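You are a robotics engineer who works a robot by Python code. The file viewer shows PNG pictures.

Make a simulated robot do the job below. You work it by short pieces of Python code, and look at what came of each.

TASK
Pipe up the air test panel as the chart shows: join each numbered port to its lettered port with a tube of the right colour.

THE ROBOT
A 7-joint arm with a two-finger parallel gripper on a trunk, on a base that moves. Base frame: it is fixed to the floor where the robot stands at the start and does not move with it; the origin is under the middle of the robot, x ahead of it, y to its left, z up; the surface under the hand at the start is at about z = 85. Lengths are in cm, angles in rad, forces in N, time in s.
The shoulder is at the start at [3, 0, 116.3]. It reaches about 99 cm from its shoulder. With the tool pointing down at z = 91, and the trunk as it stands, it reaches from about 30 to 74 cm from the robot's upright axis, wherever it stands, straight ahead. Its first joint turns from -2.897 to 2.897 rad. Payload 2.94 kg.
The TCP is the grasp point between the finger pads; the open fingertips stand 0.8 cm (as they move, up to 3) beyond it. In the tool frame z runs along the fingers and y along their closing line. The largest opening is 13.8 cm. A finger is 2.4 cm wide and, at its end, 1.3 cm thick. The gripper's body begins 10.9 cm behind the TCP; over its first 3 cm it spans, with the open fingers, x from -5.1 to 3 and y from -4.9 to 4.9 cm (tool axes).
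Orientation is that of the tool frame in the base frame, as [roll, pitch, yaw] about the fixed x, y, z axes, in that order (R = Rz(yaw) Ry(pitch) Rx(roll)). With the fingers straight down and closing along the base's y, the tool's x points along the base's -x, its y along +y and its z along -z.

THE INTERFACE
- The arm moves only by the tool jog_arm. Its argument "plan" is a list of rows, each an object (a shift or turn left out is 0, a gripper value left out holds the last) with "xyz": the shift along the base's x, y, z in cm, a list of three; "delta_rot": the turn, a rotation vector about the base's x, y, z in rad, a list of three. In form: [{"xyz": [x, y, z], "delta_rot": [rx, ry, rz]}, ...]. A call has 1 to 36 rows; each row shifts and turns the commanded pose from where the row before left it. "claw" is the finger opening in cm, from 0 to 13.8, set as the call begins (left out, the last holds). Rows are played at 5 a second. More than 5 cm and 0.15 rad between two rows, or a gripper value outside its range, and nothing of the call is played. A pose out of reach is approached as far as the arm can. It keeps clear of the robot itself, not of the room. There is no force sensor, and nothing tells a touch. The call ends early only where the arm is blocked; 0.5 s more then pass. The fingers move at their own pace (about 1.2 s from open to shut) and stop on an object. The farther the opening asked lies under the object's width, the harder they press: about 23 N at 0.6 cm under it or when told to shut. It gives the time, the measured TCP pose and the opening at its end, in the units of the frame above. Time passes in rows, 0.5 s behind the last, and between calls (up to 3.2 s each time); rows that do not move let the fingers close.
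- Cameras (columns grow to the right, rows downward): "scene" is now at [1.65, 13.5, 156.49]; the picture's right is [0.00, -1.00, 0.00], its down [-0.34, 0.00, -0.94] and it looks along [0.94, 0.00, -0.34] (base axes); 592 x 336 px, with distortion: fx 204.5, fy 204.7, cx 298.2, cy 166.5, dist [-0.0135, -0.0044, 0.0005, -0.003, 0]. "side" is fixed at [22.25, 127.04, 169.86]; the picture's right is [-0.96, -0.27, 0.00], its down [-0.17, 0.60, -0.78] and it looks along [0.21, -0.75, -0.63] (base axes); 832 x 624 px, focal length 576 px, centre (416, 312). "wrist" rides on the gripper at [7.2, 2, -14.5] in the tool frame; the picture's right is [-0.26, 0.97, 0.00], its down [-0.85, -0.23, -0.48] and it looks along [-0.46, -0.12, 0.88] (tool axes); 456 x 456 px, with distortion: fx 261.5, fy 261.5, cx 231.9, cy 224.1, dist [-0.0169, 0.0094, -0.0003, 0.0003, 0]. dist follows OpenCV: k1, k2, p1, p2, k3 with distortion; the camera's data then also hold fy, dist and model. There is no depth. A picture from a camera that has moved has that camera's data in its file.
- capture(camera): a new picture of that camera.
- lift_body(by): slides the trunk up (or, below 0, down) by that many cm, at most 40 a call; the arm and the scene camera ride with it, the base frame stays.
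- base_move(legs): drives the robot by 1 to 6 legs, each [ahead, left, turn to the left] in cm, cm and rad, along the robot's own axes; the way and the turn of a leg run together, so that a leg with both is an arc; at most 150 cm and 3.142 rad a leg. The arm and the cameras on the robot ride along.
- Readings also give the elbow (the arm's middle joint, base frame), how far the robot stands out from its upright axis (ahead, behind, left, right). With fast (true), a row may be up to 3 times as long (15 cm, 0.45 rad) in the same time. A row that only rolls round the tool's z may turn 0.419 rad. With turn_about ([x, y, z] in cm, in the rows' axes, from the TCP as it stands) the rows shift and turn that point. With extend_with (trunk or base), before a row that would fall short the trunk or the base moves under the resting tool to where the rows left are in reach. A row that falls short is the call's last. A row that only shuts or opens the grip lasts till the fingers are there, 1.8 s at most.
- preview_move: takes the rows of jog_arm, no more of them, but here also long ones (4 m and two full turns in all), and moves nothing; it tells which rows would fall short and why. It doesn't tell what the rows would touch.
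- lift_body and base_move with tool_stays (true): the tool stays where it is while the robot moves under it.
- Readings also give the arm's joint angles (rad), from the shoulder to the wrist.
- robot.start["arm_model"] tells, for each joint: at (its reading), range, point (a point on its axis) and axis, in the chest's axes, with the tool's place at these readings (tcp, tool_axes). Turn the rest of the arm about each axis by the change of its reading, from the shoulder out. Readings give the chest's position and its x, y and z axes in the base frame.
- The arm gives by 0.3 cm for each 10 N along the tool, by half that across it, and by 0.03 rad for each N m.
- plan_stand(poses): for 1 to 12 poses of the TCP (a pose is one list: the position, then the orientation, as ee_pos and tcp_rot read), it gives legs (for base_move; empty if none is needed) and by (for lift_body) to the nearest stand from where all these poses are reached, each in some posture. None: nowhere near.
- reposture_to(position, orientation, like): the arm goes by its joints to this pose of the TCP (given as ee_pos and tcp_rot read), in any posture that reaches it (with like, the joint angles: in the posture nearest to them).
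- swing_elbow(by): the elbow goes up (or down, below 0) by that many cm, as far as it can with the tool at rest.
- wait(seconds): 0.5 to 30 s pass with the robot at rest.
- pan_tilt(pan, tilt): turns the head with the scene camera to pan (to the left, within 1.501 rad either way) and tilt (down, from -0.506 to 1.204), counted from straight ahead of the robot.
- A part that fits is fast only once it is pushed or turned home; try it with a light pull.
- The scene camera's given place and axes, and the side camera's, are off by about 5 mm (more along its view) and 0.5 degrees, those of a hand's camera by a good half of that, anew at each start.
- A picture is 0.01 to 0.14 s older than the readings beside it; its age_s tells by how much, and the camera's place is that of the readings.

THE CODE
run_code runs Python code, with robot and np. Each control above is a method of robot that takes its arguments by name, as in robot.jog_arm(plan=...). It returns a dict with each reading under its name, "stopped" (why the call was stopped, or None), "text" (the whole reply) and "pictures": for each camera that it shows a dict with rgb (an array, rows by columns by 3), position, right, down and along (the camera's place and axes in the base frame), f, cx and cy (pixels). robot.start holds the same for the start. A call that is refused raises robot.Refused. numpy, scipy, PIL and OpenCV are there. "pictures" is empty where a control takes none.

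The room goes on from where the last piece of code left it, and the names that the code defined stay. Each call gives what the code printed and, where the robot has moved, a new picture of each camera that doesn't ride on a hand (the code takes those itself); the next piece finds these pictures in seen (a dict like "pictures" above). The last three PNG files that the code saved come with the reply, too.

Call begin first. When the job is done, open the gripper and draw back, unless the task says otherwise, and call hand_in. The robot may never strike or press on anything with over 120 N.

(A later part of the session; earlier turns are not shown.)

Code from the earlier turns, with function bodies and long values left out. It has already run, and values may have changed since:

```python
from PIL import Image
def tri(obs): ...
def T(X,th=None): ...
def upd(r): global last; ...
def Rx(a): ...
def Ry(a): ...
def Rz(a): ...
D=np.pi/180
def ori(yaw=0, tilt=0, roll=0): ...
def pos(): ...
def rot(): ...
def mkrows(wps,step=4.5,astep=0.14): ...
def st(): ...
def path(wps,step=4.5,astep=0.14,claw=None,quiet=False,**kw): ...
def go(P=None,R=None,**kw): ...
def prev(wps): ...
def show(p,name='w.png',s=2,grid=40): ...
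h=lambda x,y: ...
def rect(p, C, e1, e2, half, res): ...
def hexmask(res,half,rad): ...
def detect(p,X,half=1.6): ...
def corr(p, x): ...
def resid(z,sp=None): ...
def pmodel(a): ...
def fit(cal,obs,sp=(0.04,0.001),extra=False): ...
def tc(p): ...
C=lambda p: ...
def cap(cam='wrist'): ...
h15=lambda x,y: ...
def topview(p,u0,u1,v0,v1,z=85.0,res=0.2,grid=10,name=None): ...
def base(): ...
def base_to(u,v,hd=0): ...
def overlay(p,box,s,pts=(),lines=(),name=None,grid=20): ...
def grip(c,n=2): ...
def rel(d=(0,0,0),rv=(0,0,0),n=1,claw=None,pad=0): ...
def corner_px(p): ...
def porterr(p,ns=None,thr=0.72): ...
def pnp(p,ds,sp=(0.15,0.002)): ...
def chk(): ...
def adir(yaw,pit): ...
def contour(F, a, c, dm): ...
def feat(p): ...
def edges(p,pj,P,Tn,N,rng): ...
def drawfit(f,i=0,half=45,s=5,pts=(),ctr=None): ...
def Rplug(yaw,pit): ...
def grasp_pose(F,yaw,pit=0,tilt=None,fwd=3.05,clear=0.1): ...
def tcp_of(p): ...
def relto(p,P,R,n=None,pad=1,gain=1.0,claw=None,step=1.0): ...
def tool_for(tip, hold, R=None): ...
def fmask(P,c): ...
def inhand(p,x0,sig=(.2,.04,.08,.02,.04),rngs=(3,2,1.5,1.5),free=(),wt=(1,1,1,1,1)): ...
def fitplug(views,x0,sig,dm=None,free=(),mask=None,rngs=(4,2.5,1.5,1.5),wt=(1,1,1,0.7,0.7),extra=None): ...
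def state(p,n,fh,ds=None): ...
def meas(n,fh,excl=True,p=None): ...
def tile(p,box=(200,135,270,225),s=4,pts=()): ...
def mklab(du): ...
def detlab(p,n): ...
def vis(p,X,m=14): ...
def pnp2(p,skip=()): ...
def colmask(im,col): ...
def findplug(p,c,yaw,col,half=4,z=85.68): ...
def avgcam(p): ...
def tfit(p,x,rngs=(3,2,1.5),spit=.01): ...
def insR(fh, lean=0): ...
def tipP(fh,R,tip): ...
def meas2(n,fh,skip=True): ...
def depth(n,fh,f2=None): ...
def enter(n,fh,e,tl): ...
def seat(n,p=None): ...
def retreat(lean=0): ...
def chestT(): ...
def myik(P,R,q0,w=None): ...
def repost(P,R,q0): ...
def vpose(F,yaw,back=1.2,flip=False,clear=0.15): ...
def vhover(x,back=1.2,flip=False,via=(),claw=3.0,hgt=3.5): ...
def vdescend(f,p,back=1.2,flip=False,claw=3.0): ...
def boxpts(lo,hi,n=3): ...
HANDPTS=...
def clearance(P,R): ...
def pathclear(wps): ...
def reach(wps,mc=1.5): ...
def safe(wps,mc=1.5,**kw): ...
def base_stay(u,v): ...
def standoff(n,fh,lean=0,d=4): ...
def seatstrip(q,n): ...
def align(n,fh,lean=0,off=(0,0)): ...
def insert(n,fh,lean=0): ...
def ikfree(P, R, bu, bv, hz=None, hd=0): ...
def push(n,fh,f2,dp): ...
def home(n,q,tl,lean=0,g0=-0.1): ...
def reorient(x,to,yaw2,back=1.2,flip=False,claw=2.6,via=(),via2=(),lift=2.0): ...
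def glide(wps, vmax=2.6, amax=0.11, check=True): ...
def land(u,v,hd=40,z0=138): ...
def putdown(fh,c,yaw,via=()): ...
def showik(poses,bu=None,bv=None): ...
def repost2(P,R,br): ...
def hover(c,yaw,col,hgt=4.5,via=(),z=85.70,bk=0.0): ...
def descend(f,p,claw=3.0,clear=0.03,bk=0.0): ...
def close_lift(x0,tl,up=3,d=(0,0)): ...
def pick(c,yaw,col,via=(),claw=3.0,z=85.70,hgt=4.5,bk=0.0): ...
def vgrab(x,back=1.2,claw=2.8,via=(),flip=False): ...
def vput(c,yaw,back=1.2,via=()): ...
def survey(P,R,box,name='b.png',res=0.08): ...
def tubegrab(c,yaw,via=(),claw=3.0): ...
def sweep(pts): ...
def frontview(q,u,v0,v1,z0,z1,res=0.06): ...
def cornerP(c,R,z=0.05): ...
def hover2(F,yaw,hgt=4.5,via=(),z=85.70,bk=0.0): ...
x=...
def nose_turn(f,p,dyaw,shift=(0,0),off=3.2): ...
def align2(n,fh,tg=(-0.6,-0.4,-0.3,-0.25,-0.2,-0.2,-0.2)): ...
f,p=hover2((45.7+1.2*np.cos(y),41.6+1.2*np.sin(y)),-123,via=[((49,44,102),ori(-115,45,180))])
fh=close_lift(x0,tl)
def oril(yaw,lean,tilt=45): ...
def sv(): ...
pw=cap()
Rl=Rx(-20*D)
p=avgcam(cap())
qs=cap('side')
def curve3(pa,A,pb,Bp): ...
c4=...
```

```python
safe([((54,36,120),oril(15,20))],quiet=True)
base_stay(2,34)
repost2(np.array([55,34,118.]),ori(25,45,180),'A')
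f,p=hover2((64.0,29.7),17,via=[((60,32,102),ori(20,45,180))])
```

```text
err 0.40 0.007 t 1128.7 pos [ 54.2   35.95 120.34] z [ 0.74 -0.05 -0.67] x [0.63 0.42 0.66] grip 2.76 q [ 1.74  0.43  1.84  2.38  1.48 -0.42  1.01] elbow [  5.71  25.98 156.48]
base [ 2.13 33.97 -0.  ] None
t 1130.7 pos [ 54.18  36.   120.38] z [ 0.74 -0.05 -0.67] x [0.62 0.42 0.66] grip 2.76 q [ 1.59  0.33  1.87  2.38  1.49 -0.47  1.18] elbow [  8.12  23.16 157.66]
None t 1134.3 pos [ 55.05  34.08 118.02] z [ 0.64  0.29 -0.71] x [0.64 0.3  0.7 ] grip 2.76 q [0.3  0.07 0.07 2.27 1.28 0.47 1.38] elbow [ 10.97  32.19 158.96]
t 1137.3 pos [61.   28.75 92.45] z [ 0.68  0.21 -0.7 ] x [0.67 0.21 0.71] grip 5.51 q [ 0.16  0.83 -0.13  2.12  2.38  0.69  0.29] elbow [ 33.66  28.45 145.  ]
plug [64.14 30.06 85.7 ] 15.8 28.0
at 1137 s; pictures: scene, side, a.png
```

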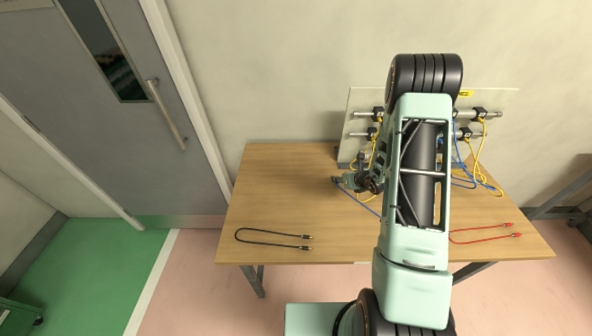

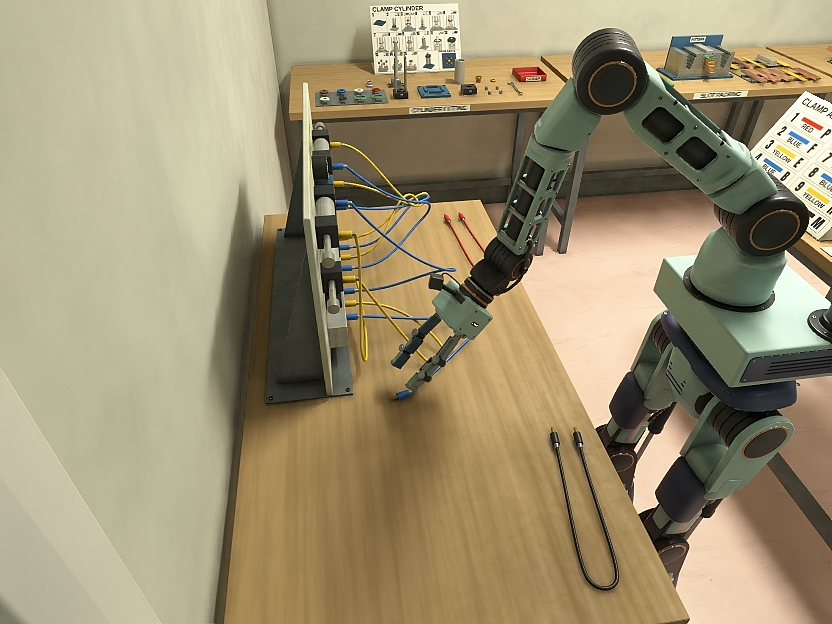

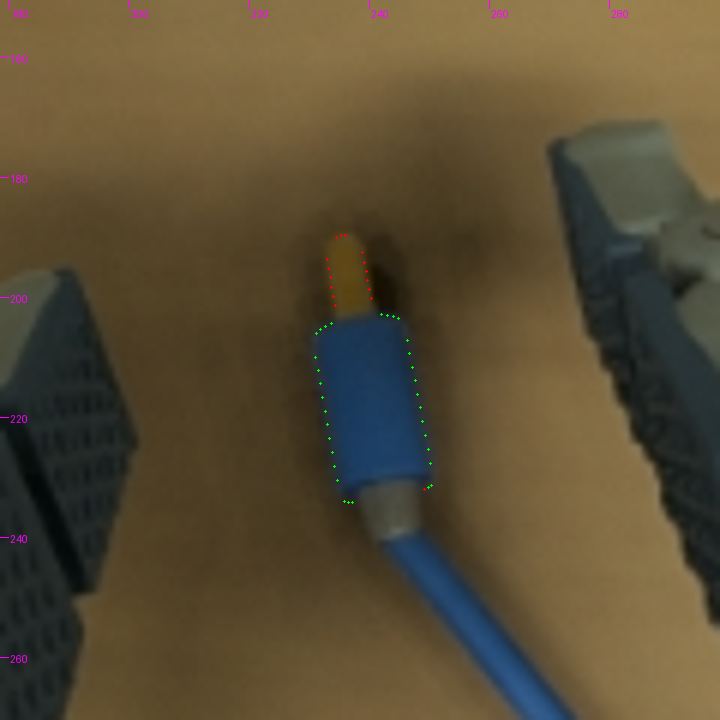

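```python
x0,tl=descend(f,p); fh=close_lift(x0,tl,d=(-1.5,0))
safe([((54,29,100),ori(15,45,180)),((54,22,113),ori(10,45,180))],step=1.3,astep=0.06,quiet=True);st()
upd(robot.wait(seconds=0.5));show(cap(),'w.png',1.5)
```

```text
in hand [ 3.15 -0.03 -2.29] yaw -1.7 25.0 z 87.98
grip 1.41 1.41 held [ 3.18 -0.08 -2.3 ] [ 0.83 -0.98] 21.0
t 1147.6 pos [ 54.14  22.12 112.65] z [ 0.7   0.13 -0.71] x [0.69 0.13 0.71] grip 1.41 q [ 0.33  0.19 -0.15  2.32  1.67  0.46  0.99] elbow [ 14.55  30.11 158.16]
at 1148 s; pictures: scene, side, pick.png, w.png
```

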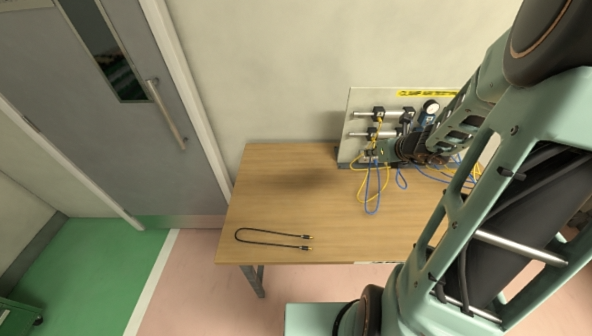

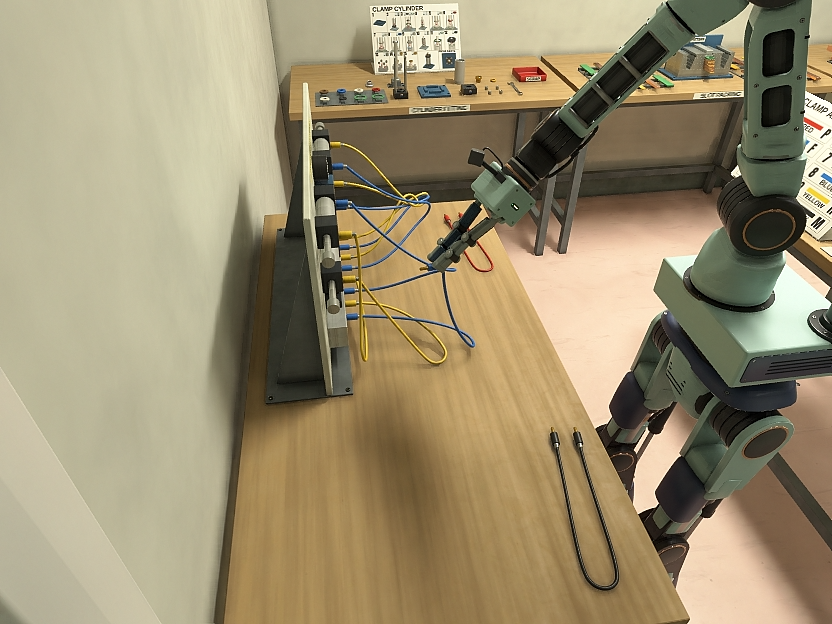

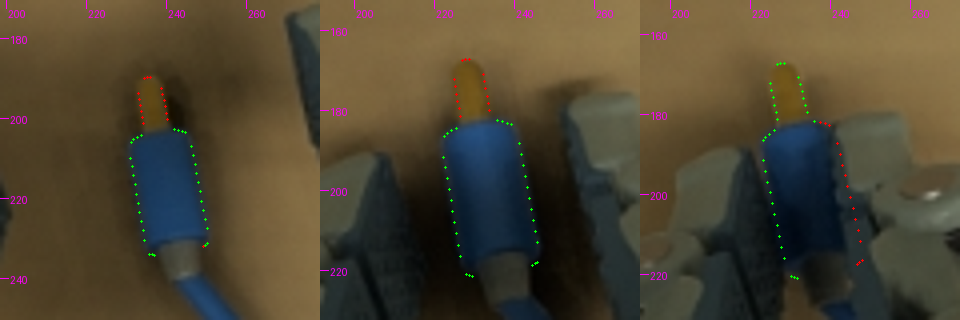

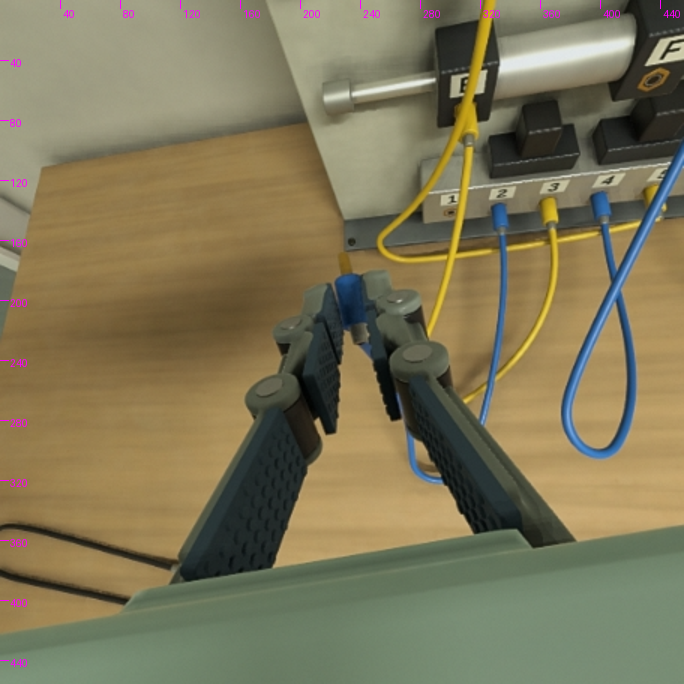

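```python
Rl=insR(fh,-40)
w=[((48,16,114),oril(5,-15)),((48,3,113),oril(0,-30)),((55,0,109),Rl)]
showik(w+[standoff('F',fh,-40,5),standoff('F',fh,-40,-1.5)])
safe(w,step=1.3,astep=0.06,quiet=True);st()
upd(robot.wait(seconds=0.5));show(cap(),'w.png',1.5)
```

```text
[ 48.  16. 114.] [0.79 0.19 0.   2.29 1.31 0.76 1.31] [-1.83 -0.76 -1.83] 0.0
[ 48.   3. 113.] [1.04 0.51 0.   1.88 1.12 1.07 1.57] [-2.02 -1.07 -1.57] 0.0
[ 55.   0. 109.] [0.99 0.79 0.   1.57 1.17 1.15 1.74] [-1.97 -1.15 -1.4 ] 0.0
[ 63.   2. 106.] [0.85 0.92 0.   1.42 1.24 1.07 1.8 ] [-1.9  -1.07 -1.34] 0.0
[ 69.   2. 106.] [0.78 1.03 0.   1.18 1.21 1.06 1.96] [-1.93 -1.06 -1.18] 0.0
t 1154.1 pos [ 55.05  -0.06 109.15] z [ 0.72  0.44 -0.54] x [ 0.69 -0.47  0.55] grip 1.41 q [ 0.78  0.81 -0.29  1.58  1.34  1.3   1.69] elbow [ 24.34  13.16 145.83]
at 1155 s; pictures: scene, side, w.png
```

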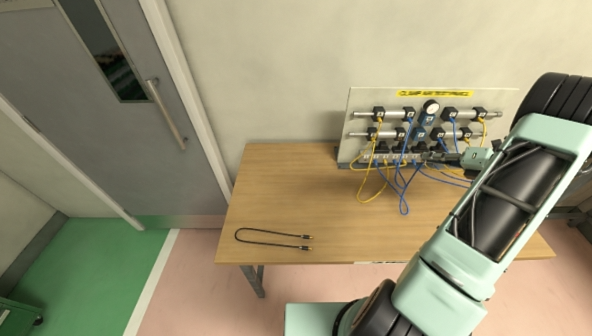

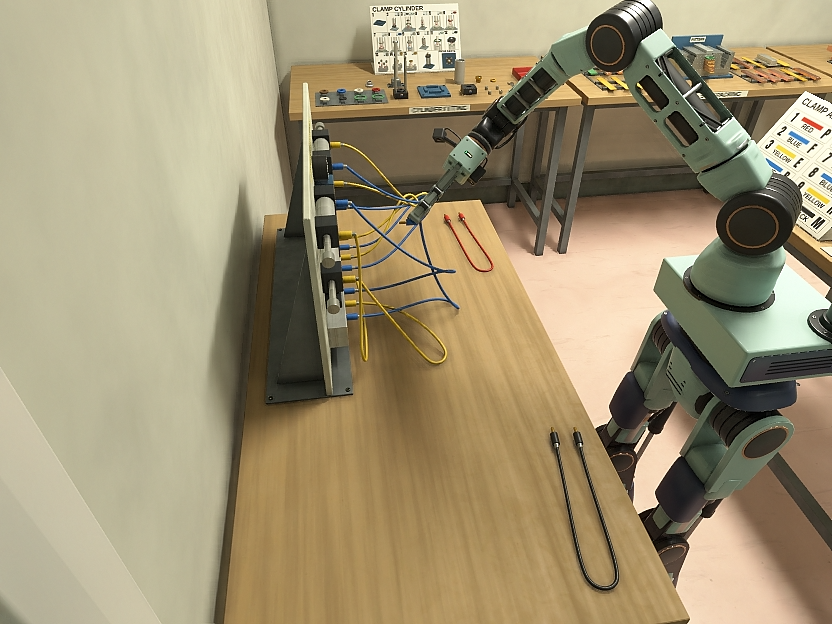

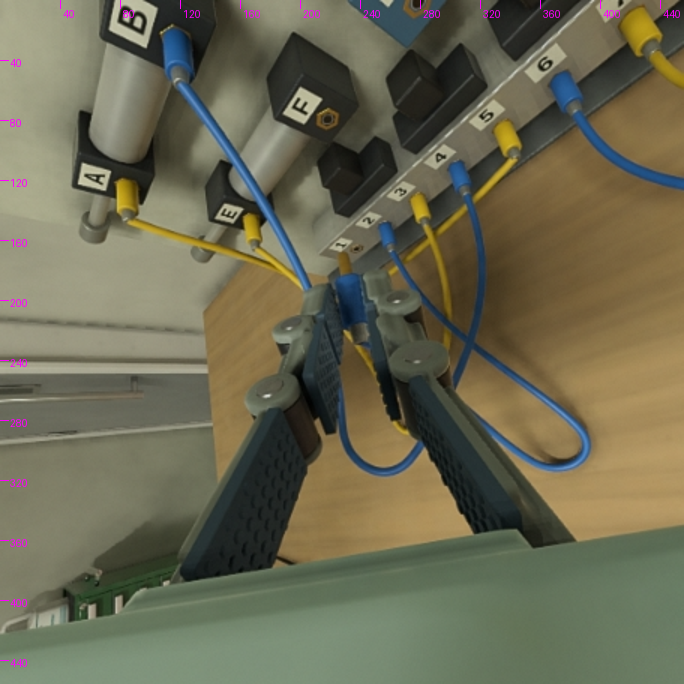

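```python
P,R=standoff('F',fh,-40,4)
safe([(P+[-2,-1,0.5],R),(P,R)],step=1.2,quiet=True);upd(robot.wait(seconds=0.5))
insert('F',fh,-40)
show(cap(),'w.png',1.5)
```

```text
held [ 3.2  -0.06 -2.3 ] [ 2.33 -0.53] 23.0
held [ 3.2  -0.06 -2.3 ] [ 2.29 -0.49] 22.0
[-2.02  0.02  0.04] [-1.15 -0.   -0.04] [-0.64  0.13 -0.08] [-0.23  0.07 -0.07] [-0.36 -0.05  0.05] [-0.14 -0.04  0.  ] [ 0.3 -0.1] 7 0.07
enter: depth 0.33 [ 0.34 -0.04  0.11] [ 0.3 -0.2] [-0.01  0.06  0.  ] [-0.81 -0.08]
 push depth 0.70 lag 0.08 [ 0.71 -0.05  0.11] slip -0.01
 push depth 0.91 lag 0.31 [ 0.93 -0.06  0.08] slip -0.02
 push depth 1.05 lag 0.58 [ 1.06 -0.07  0.06] slip -0.01
 push depth 1.42 lag 0.48 [ 1.45 -0.07  0.04] slip -0.04
 seat -0.028 21.0
 home -0.007 lag 0.73 1.37
 home -0.017 lag 1.02 1.37
 SEAT F -0.047 24.0
at 1173 s; pictures: scene, side, a.png, w.png
```

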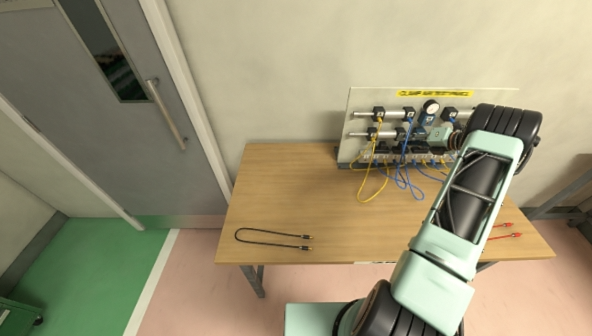

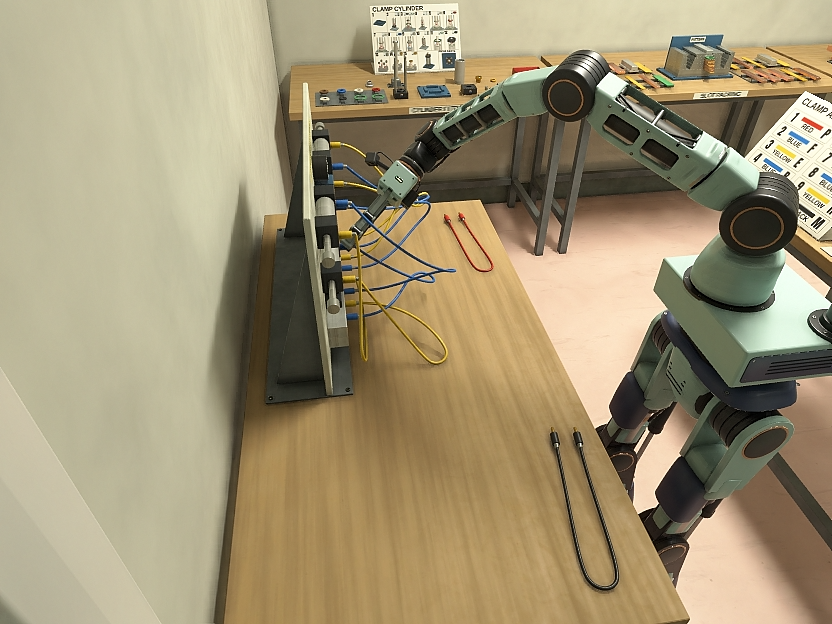

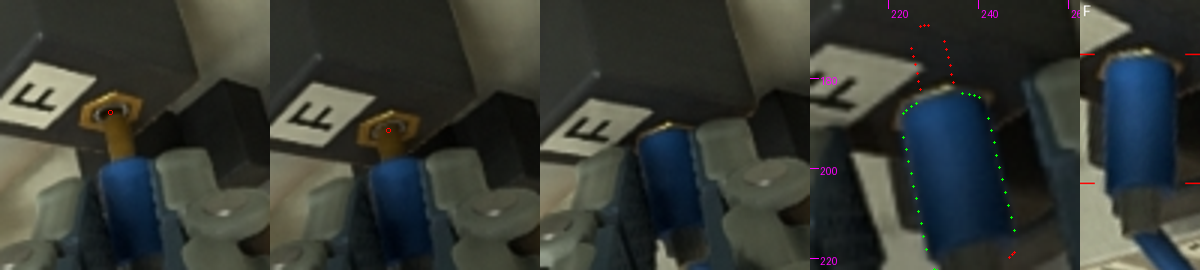

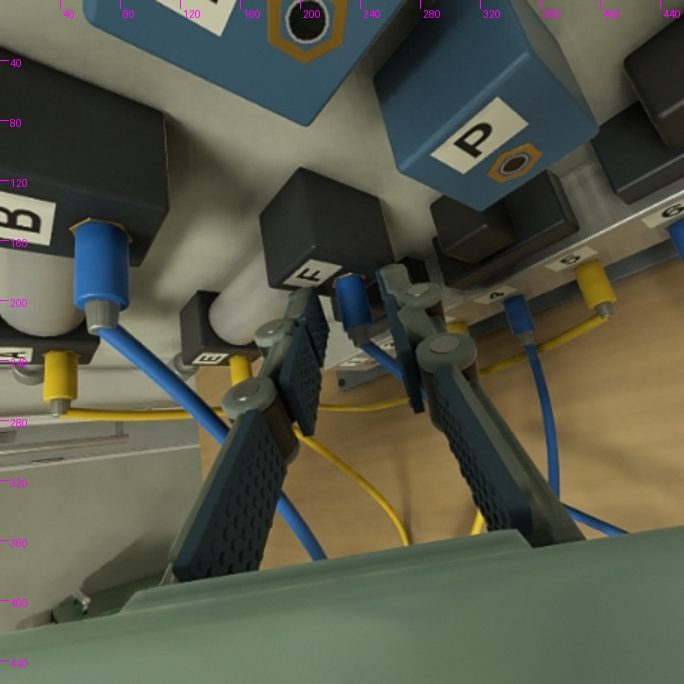

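```python
retreat(-40)
safe([((52,0,120),oril(0,-20))],quiet=True);upd(robot.wait(seconds=1));st()
pw=cap();show(pw,'w.png',2)
for bv in (-10,-25,-40):
    print(bv);showik([((36.5,-34,93),ori(-86,45,180)),((40,-28,112),ori(-110,35,180)),((42,-24,126),ori(-170,18,180)),((44,-20,139),ori(110,25,180)),((46,-20,140),ori(60,40,180))],bu=0,bv=bv)
```

```text
t 1177.4 pos [ 52.06   0.34 120.05] z [ 0.7   0.24 -0.67] x [ 0.71 -0.24  0.66] grip 2.83 q [ 0.66  0.45 -0.39  1.74  1.16  1.13  1.66] elbow [ 18.97  21.3  154.52]
-10
[ 36. -34.  93.] [ 0.15  0.76  0.    2.33 -1.74  0.78 -0.07] [ 1.4  -0.78  3.07] 0.0
[ 40. -28. 112.] [ 0.08  0.33  0.    2.01 -0.67  1.09 -0.89] [ 2.47 -1.09  2.25] 0.0
[ 42. -24. 126.] [ 0.26  0.3   0.    1.5  -0.13  1.62 -0.42] [ 3.01 -1.62  2.72] 0.0
[ 44. -20. 139.] [0.43 0.34 0.   1.11 0.33 1.99 0.88] [-2.81 -1.99 -2.26] 0.0
[ 46. -20. 140.] [0.63 0.11 0.   1.5  0.69 1.61 1.46] [-2.45 -1.61 -1.68] 0.0
-25
[ 36. -34.  93.] [-0.31  0.77  0.    2.29 -1.26  0.81 -0.11] [ 1.89 -0.81  3.03] 0.0
[ 40. -28. 112.] [-0.27  0.36  0.    1.96 -0.52  1.25 -0.68] [ 2.63 -1.25  2.46] 0.0
[ 42. -24. 126.] [-0.05  0.26  0.    1.56 -0.04  1.63 -0.12] [ 3.1  -1.63  3.02] 0.0
[ 44. -20. 139.] [0.13 0.2  0.   1.3  0.4  1.83 1.16] [-2.74 -1.83 -1.98] 0.0
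[ 46. -20. 140.] [ 0.29 -0.08  0.    1.71  0.69  1.38  1.72] [-2.45 -1.38 -1.43] 0.0
-40
[ 36. -34.  93.] [-0.66  0.82  0.    2.06 -0.81  0.95 -0.26] [ 2.34 -0.95  2.88] 0.0
[ 40. -28. 112.] [-0.56  0.5   0.    1.73 -0.36  1.42 -0.51] [ 2.78 -1.42  2.63] 0.0
[ 42. -24. 126.] [-0.35  0.35  0.    1.44  0.06  1.67  0.18] [-3.09 -1.67 -2.97] 0.0
[ 44. -20. 139.] [-0.2   0.22  0.    1.28  0.44  1.7   1.47] [-2.71 -1.7  -1.67] 0.0
[ 46. -20. 140.] [-0.14 -0.11  0.    1.74  0.6   1.12  2.08] [-2.54 -1.12 -1.07] 0.0
at 1177 s; pictures: scene, side, w.png
```

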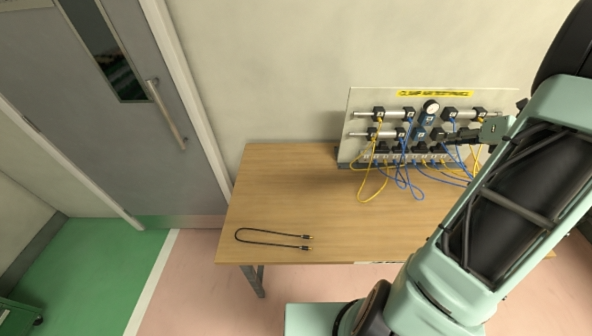

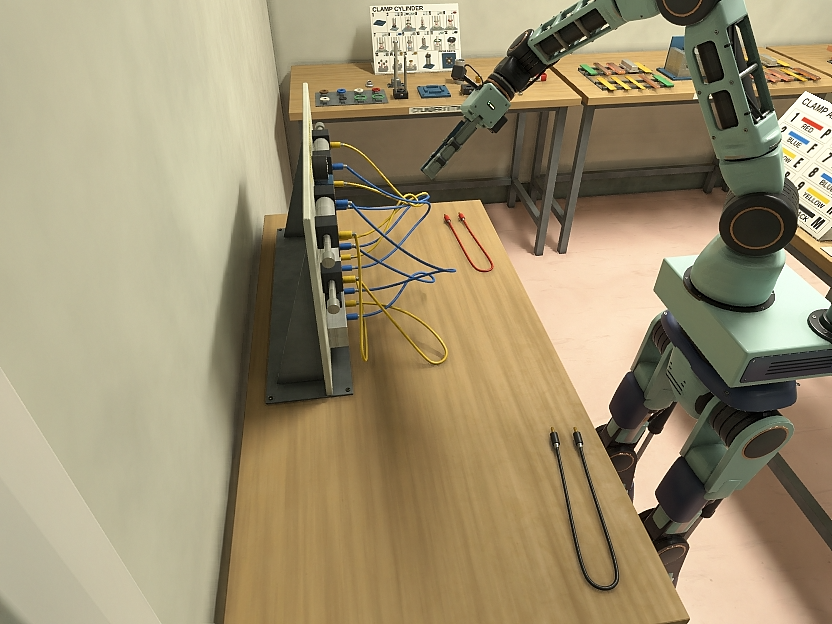

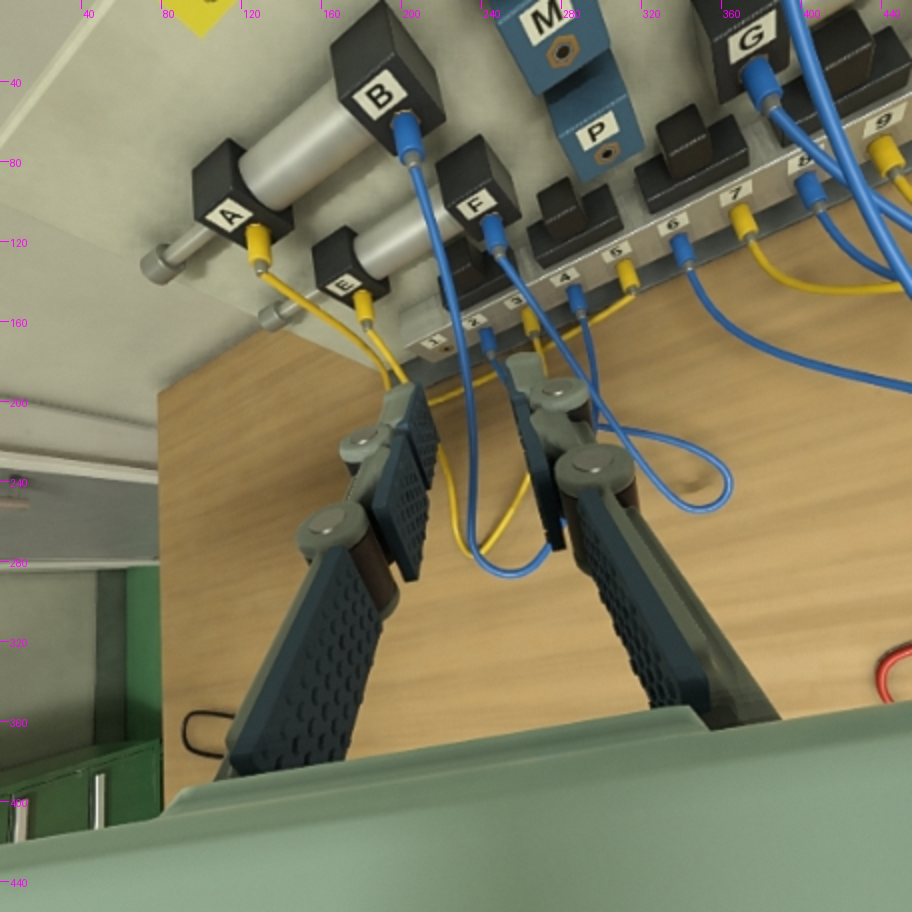

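```python
safe([((46,20,122),ori(10,30,180))],quiet=True)
base_to(0,-24)
st()
repost2(np.array([42,-30,118.]),ori(-80,40,180),'A')
p=survey(np.array([38.5,-32,102.]),ori(-86,45,180),(28,50,-48,-22),res=0.04)
```

```text
base [ -0.32 -25.01  -0.  ] None
t 1185.1 pos [ 43.41 -39.27 122.09] z [ 0.49  0.08 -0.87] x [0.85 0.15 0.5 ] grip 2.83 q [-0.2  -0.14 -0.68  2.18  0.36  0.68  2.22] elbow [  1.11 -27.37 159.49]
None t 1189.1 pos [ 41.99 -29.88 118.07] z [ 0.11 -0.63 -0.77] x [ 0.14 -0.76  0.64] grip 2.83 q [-0.38  0.15 -0.05  2.1  -0.77  1.14 -1.  ] elbow [ 11.17 -21.84 158.52]
at 1191 s; pictures: scene, side, b.png
```

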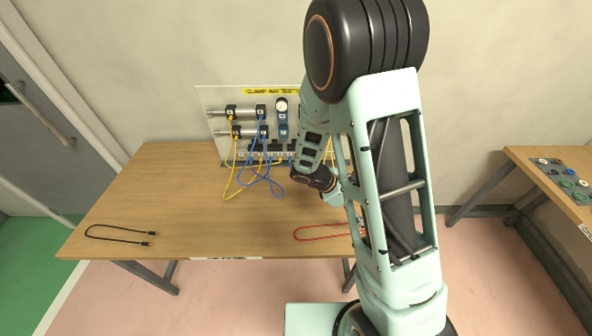

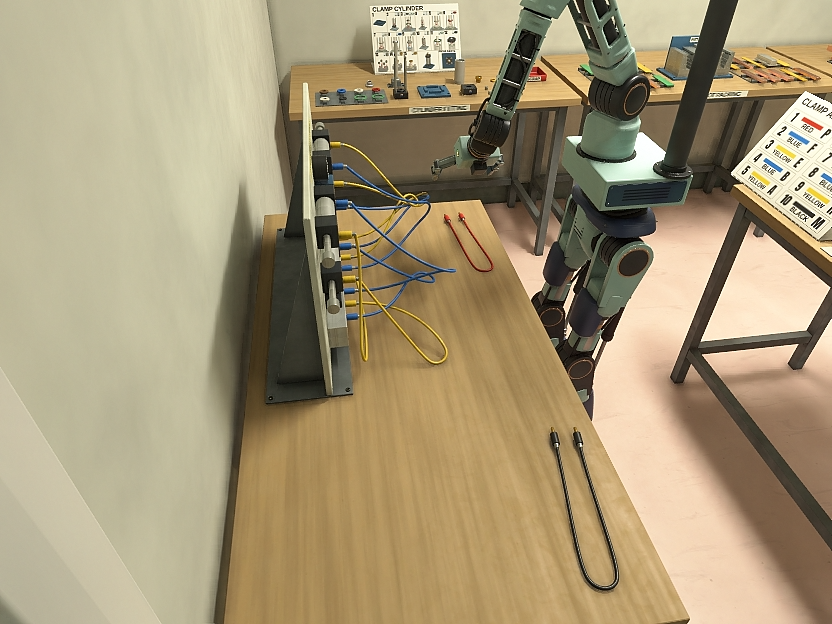

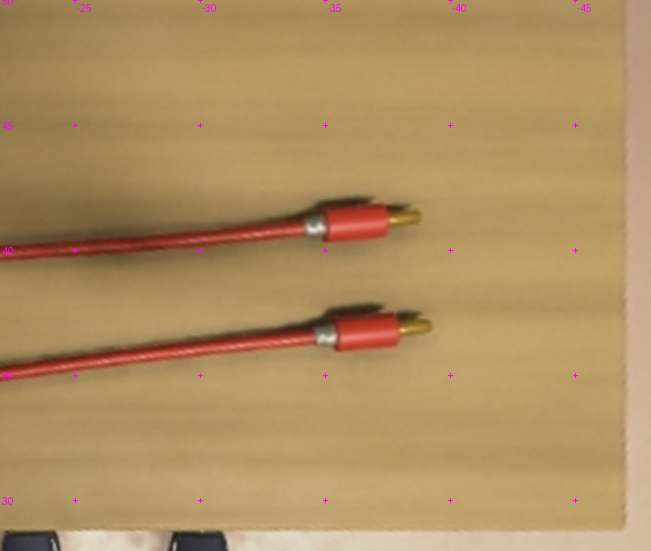

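```python
grip(5.5,3)
f,p=hover2((36.9,-37.8),-85)
```

```text
t 1194.5 pos [ 36.91 -34.67  92.63] z [ 0.06 -0.7  -0.71] x [ 0.07 -0.7   0.71] grip 5.47 q [-0.41  0.79 -0.13  2.29 -1.24  0.72 -0.15] elbow [ 28.56 -14.59 146.22]
plug [ 36.78 -37.87  85.7 ] -84.9 29.0
at 1194 s; pictures: scene, side, a.png
```

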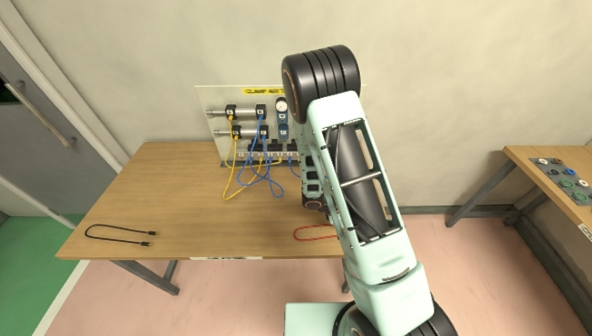

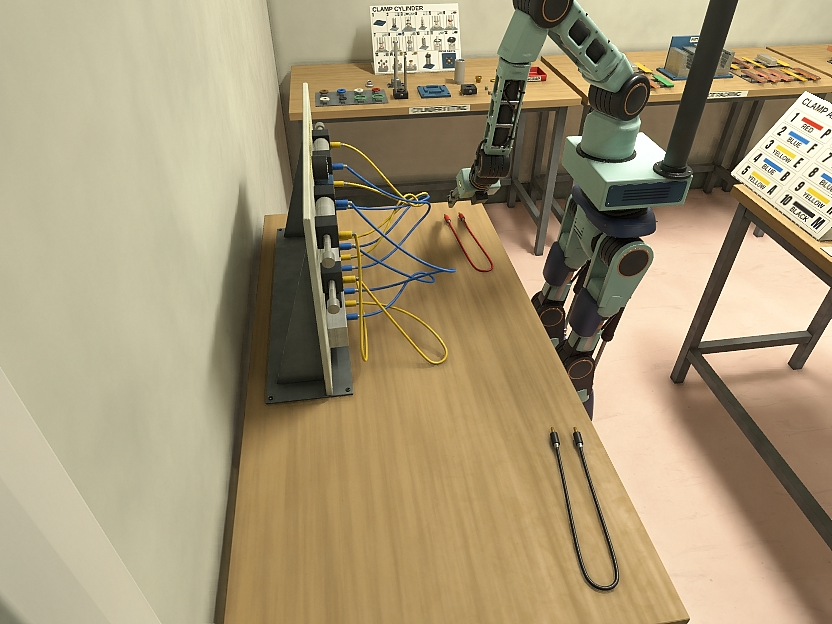

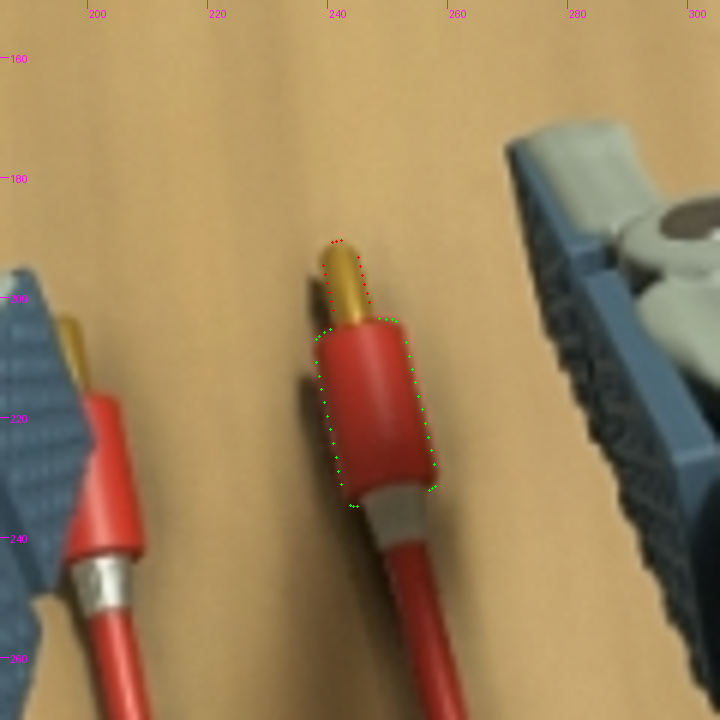

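```python
x0,tl=descend(f,p,claw=2.8); fh=close_lift(x0,tl)
glide([((38,-28,104),ori(-92,42,180)),((39,-20,118),ori(-115,32,180))],vmax=1.5,amax=0.07)
```

```text
in hand [ 3.14  0.01 -2.29] yaw 0.3 29.0 z 87.97
grip 1.37 1.37 held [ 3.13 -0.08 -2.29] [-0.27 -0.65] 31.0
n 27 err 0.10 t 1205.8 pos [ 39.01 -20.09 118.04] z [-0.23 -0.48 -0.85] x [-0.36 -0.77  0.53] grip 1.37 q [-0.34  0.31  0.08  1.81 -0.38  1.47 -0.59] elbow [ 16.54 -19.95 156.38]
at 1206 s; pictures: scene, side, pick.png
```

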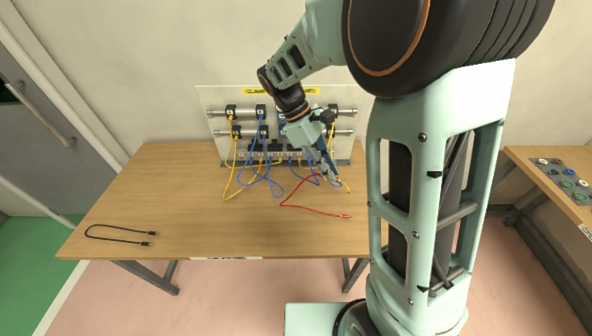

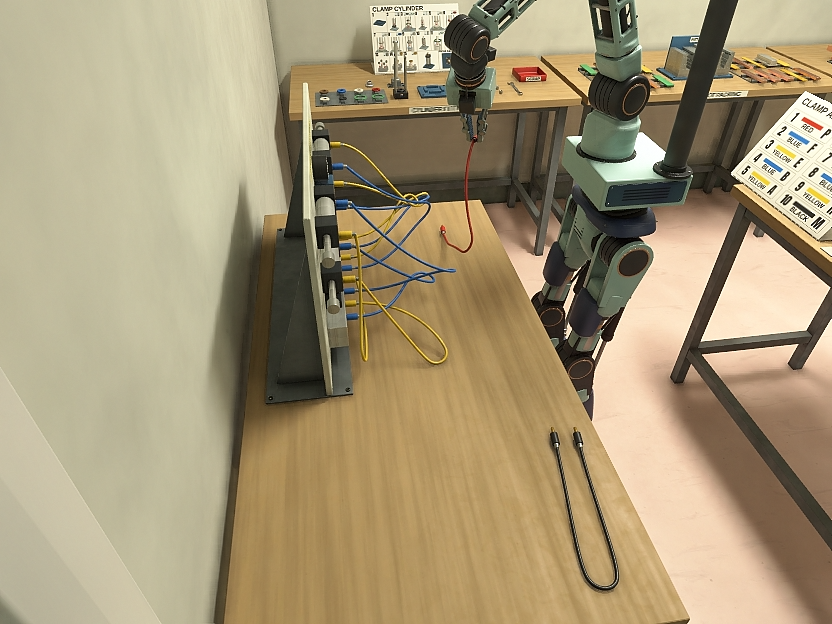

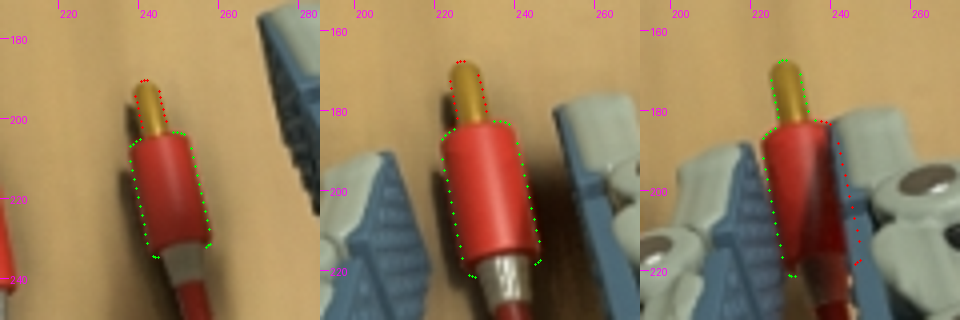

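```python
w=[((38,-17,128),ori(-155,18,180)),((38,-14,135),ori(165,12,180)),((39,-12,141),ori(115,18,180))]
showik(w)
glide(w,vmax=1.3,amax=0.07);upd(robot.wait(seconds=1))
```

```text
[ 38. -17. 128.] [-0.26  0.17  0.    1.62 -0.05  1.66 -0.17] [ 3.09 -1.66  2.97] 0.0
[ 38. -14. 135.] [-0.23  0.09  0.    1.5   0.1   1.73  0.5 ] [-3.04 -1.73 -2.64] 0.0
[ 39. -12. 141.] [-0.13  0.07  0.    1.37  0.31  1.78  1.32] [-2.83 -1.78 -1.82] 0.0
n 40 err 0.24 t 1215.7 pos [ 38.76 -12.05 140.96] z [-0.13  0.27 -0.95] x [-0.41  0.86  0.3 ] grip 1.37 q [-0.25  0.06 -0.12  1.38  0.31  1.78  1.31] elbow [  8.37 -23.75 159.19]
at 1217 s; pictures: scene, side
```

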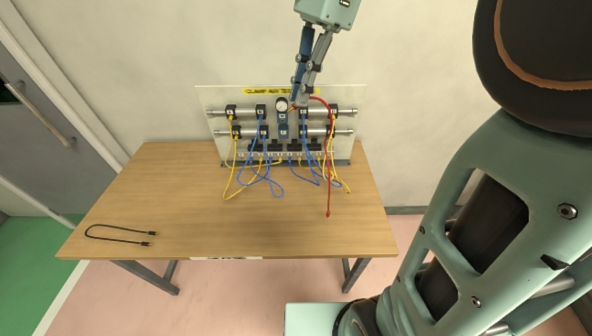

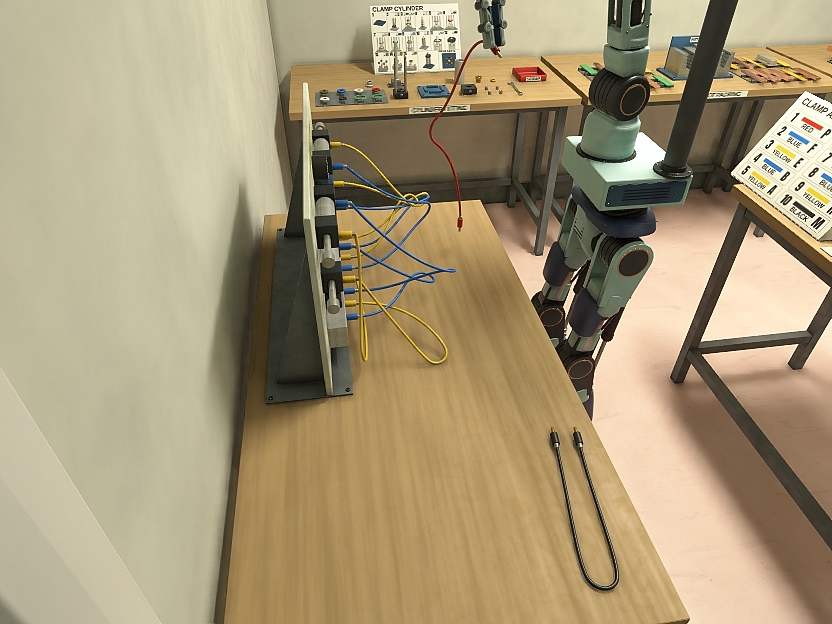

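```python
base_to(0,10);upd(robot.wait(seconds=0.5));base_to(0,43);upd(robot.wait(seconds=1.5));st()
for bv in (43,):
    showik([((50,52,141),ori(70,35,180)),((62,48,140),oril(30,15)),((64,47,136),oril(24,24)),((62,44,131),oril(18,28)),((60,41,124),oril(5,32)),standoff('1',fh,0,5),standoff('1',fh,60,5),standoff('1',fh,-15,5)],bu=2,bv=bv)
```

```text
base [ 0.51  9.52 -0.02] None
base [-0.75 42.99  0.01] None
t 1225.9 pos [ 38.27  56.14 140.94] z [-0.13  0.27 -0.95] x [-0.42  0.85  0.31] grip 1.37 q [-0.25  0.06 -0.12  1.38  0.31  1.79  1.31] elbow [  8.08  44.   158.92]
[ 50.  52. 141.] [0.14 0.05 0.   1.5  0.6  1.47 1.75] [-2.54 -1.47 -1.39] 0.0
[ 62.  48. 140.] [ 0.01 -0.02  0.    1.71  0.33  0.68  2.33] [-2.82 -0.68 -0.81] 0.0
[ 64.  47. 136.] [-0.09  0.01  0.    1.82 -0.1   0.44  2.7 ] [ 3.05 -0.44 -0.44] 0.0
[ 62.  44. 131.] [-0.1  -0.02  0.    2.01 -0.61  0.31 -3.06] [ 2.53 -0.31  0.08] 0.0
[ 60.  41. 124.] [-0.18  0.07  0.    2.16 -1.42  0.46 -2.08] [ 1.72 -0.46  1.06] 0.0
[63. 16. 93.] [0.62 0.9  0.   1.84 2.12 0.51 0.49] [-1.02 -0.51 -2.65] 0.0
[63. 18. 92.] [ 0.23  1.11  0.    1.97 -2.66  1.15 -1.22] [ 0.48 -1.15  1.93] 0.0
[63. 15. 93.] [0.71 0.96 0.   1.7  1.68 0.65 1.03] [-1.47 -0.65 -2.11] 0.0
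at 1226 s; pictures: scene, side
```

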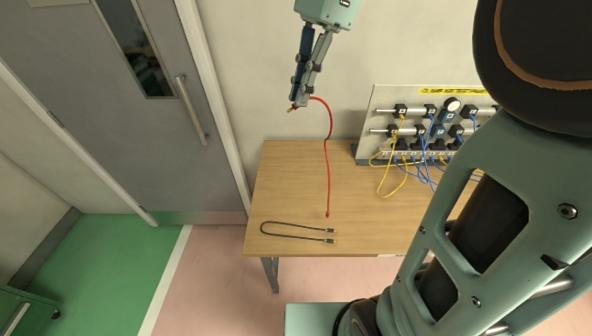

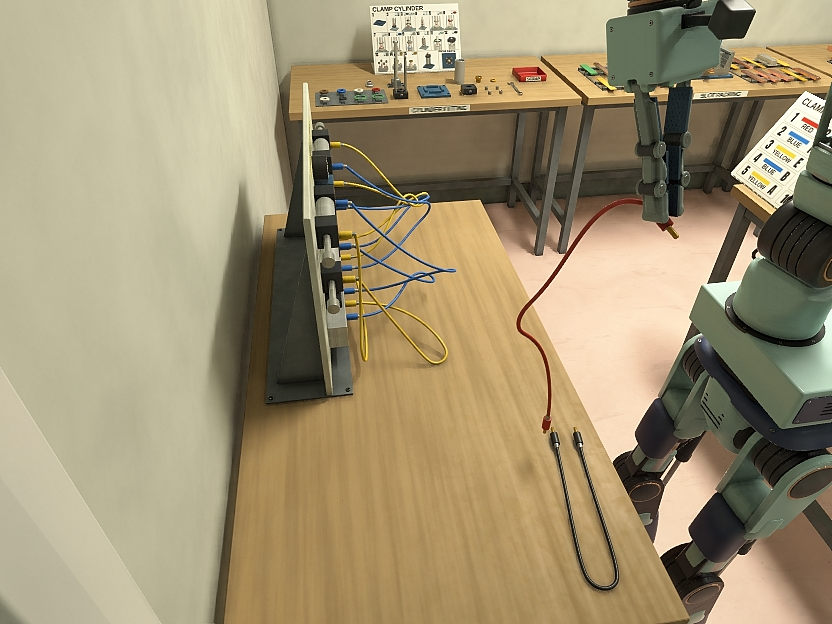

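```python
for bv in (56,66):
    print(bv)
    showik([((50,52,141),ori(70,35,180)),((62,46,140),oril(15,0)),((63,45,136),oril(10,0)),((61,43,131),oril(0,0)),((60,40,124),oril(-8,0)),((60,33,116),oril(-5,0)),((60,24,108),oril(0,0)),standoff('1',fh,3,5),standoff('1',fh,3,-1.5)],bu=2,bv=bv)
```

```text
56
[ 50.  52. 141.] [0.44 0.16 0.   1.37 0.61 1.66 1.52] [-2.53 -1.66 -1.62] 0.0
[ 62.  46. 140.] [0.37 0.07 0.   1.59 0.57 0.89 2.28] [-2.57 -0.89 -0.86] 0.0
[ 63.  45. 136.] [0.35 0.09 0.   1.68 0.56 0.74 2.32] [-2.58 -0.74 -0.82] 0.0
[ 61.  43. 131.] [0.34 0.04 0.   1.88 0.5  0.51 2.45] [-2.64 -0.51 -0.69] 0.0
[ 60.  40. 124.] [0.35 0.1  0.   2.03 0.57 0.28 2.43] [-2.57 -0.28 -0.71] 0.0
[ 60.  33. 116.] [0.54 0.3  0.   2.03 1.32 0.32 1.5 ] [-1.82 -0.32 -1.64] 0.0
[ 60.  24. 108.] [0.73 0.58 0.   1.85 1.44 0.5  1.15] [-1.7  -0.5  -1.99] 0.0
[63. 16. 93.] [0.8  1.02 0.   1.52 1.65 0.51 0.83] [-1.49 -0.51 -2.31] 0.0
[69. 16. 93.] [0.72 1.12 0.   1.29 1.46 0.47 1.12] [-1.68 -0.47 -2.03] 0.0
66
[ 50.  52. 141.] [0.63 0.32 0.   1.16 0.6  1.81 1.4 ] [-2.54 -1.81 -1.74] 0.0
[ 62.  46. 140.] [0.58 0.21 0.   1.42 0.66 1.03 2.1 ] [-2.48 -1.03 -1.05] 0.0
[ 63.  45. 136.] [0.56 0.21 0.   1.53 0.66 0.88 2.11] [-2.48 -0.88 -1.03] 0.0
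[ 61.  43. 131.] [0.56 0.16 0.   1.74 0.67 0.65 2.16] [-2.47 -0.65 -0.98] 0.0
[ 60.  40. 124.] [0.58 0.21 0.   1.89 0.8  0.43 2.07] [-2.34 -0.43 -1.07] 0.0
[ 60.  33. 116.] [0.72 0.43 0.   1.82 1.14 0.48 1.57] [-2.   -0.48 -1.57] 0.0
[ 60.  24. 108.] [0.87 0.73 0.   1.56 1.17 0.62 1.36] [-1.97 -0.62 -1.78] 0.0
[63. 16. 93.] [0.91 1.19 0.   1.13 1.23 0.61 1.23] [-1.91 -0.61 -1.92] 0.0
[69. 16. 93.] [0.83 1.32 0.   0.83 1.03 0.63 1.52] [-2.11 -0.63 -1.62] 0.0
at 1226 s; pictures: none, as the robot has not moved
```

```python
glide([((50,52,142),ori(80,25,180))],vmax=1.2,amax=0.06)
base_stay(2,60)
glide([((57,49,141),ori(45,40,180)),((63,46,140),oril(12,0))],vmax=1.0,amax=0.05);upd(robot.wait(seconds=2.5))
```

```text
n 17 err 0.25 t 1229.8 pos [ 50.07  51.82 142.15] z [ 0.07  0.41 -0.91] x [0.16 0.9  0.42] grip 1.37 q [-0.12  0.24 -0.24  1.17  0.49  1.69  1.72] elbow [ 14.51  43.73 157.54]
base [ 1.97 60.38 -0.  ] None
t 1234.0 pos [ 50.13  52.44 142.1 ] z [ 0.07  0.41 -0.91] x [0.16 0.89 0.42] grip 1.37 q [ 0.17  0.29 -0.35  1.11  0.53  1.87  1.35] elbow [ 18.53  56.78 157.23]
n 31 err 0.08 t 1240.7 pos [ 62.95  45.99 139.94] z [ 0.69  0.15 -0.7 ] x [0.69 0.15 0.71] grip 1.37 q [ 0.06  0.13 -0.43  1.54  0.66  0.93  2.21] elbow [ 12.96  58.43 158.64]
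at 1243 s; pictures: scene, side
```

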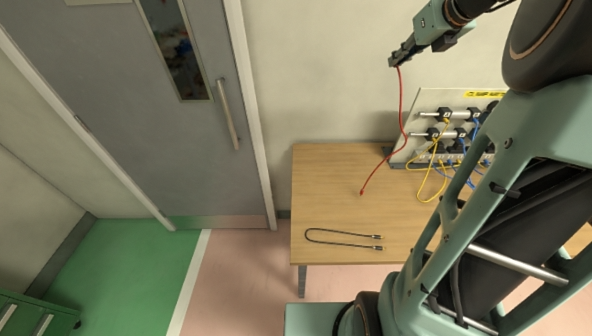

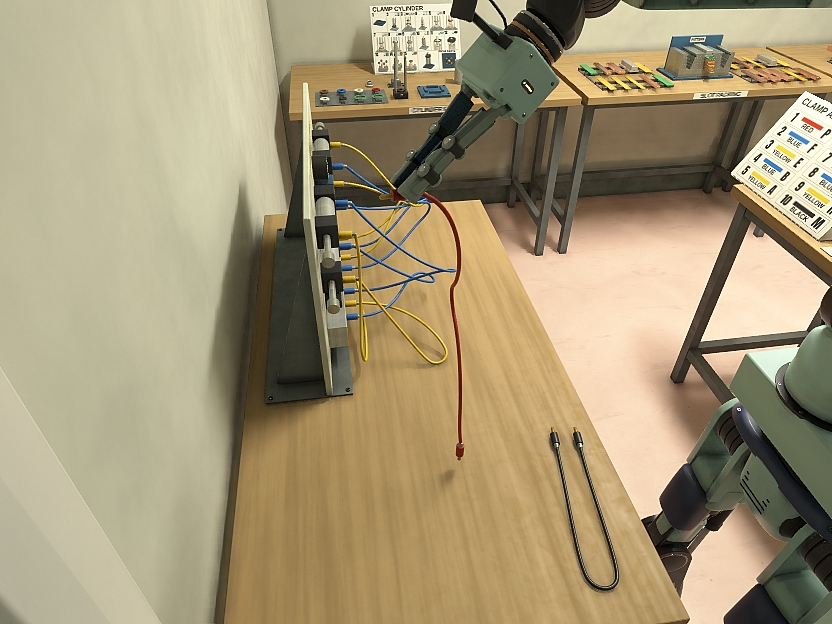

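```python
def sv(): return np.array(overlay(cap('side'),(340,200,560,500),2))
safe([((63,45.5,135.5),oril(8,0))],step=0.4,quiet=True);upd(robot.wait(seconds=0.5));tl=[sv()]
safe([((61,42.5,131),oril(-2,0))],step=0.4,astep=0.03,quiet=True);upd(robot.wait(seconds=0.5));tl.append(sv())
safe([((60,40,124),oril(-10,0))],step=0.5,astep=0.03,quiet=True);upd(robot.wait(seconds=0.5));tl.append(sv());st()
Image.fromarray(np.hstack(tl)).save('a.png')
```

```text
t 1255.0 pos [ 59.96  39.76 124.15] z [ 0.69 -0.11 -0.71] x [ 0.7  -0.12  0.7 ] grip 1.37 q [ 0.07  0.14 -0.42  1.98  0.81  0.38  2.18] elbow [ 13.43  58.67 158.57]
at 1255 s; pictures: scene, side, a.png
```

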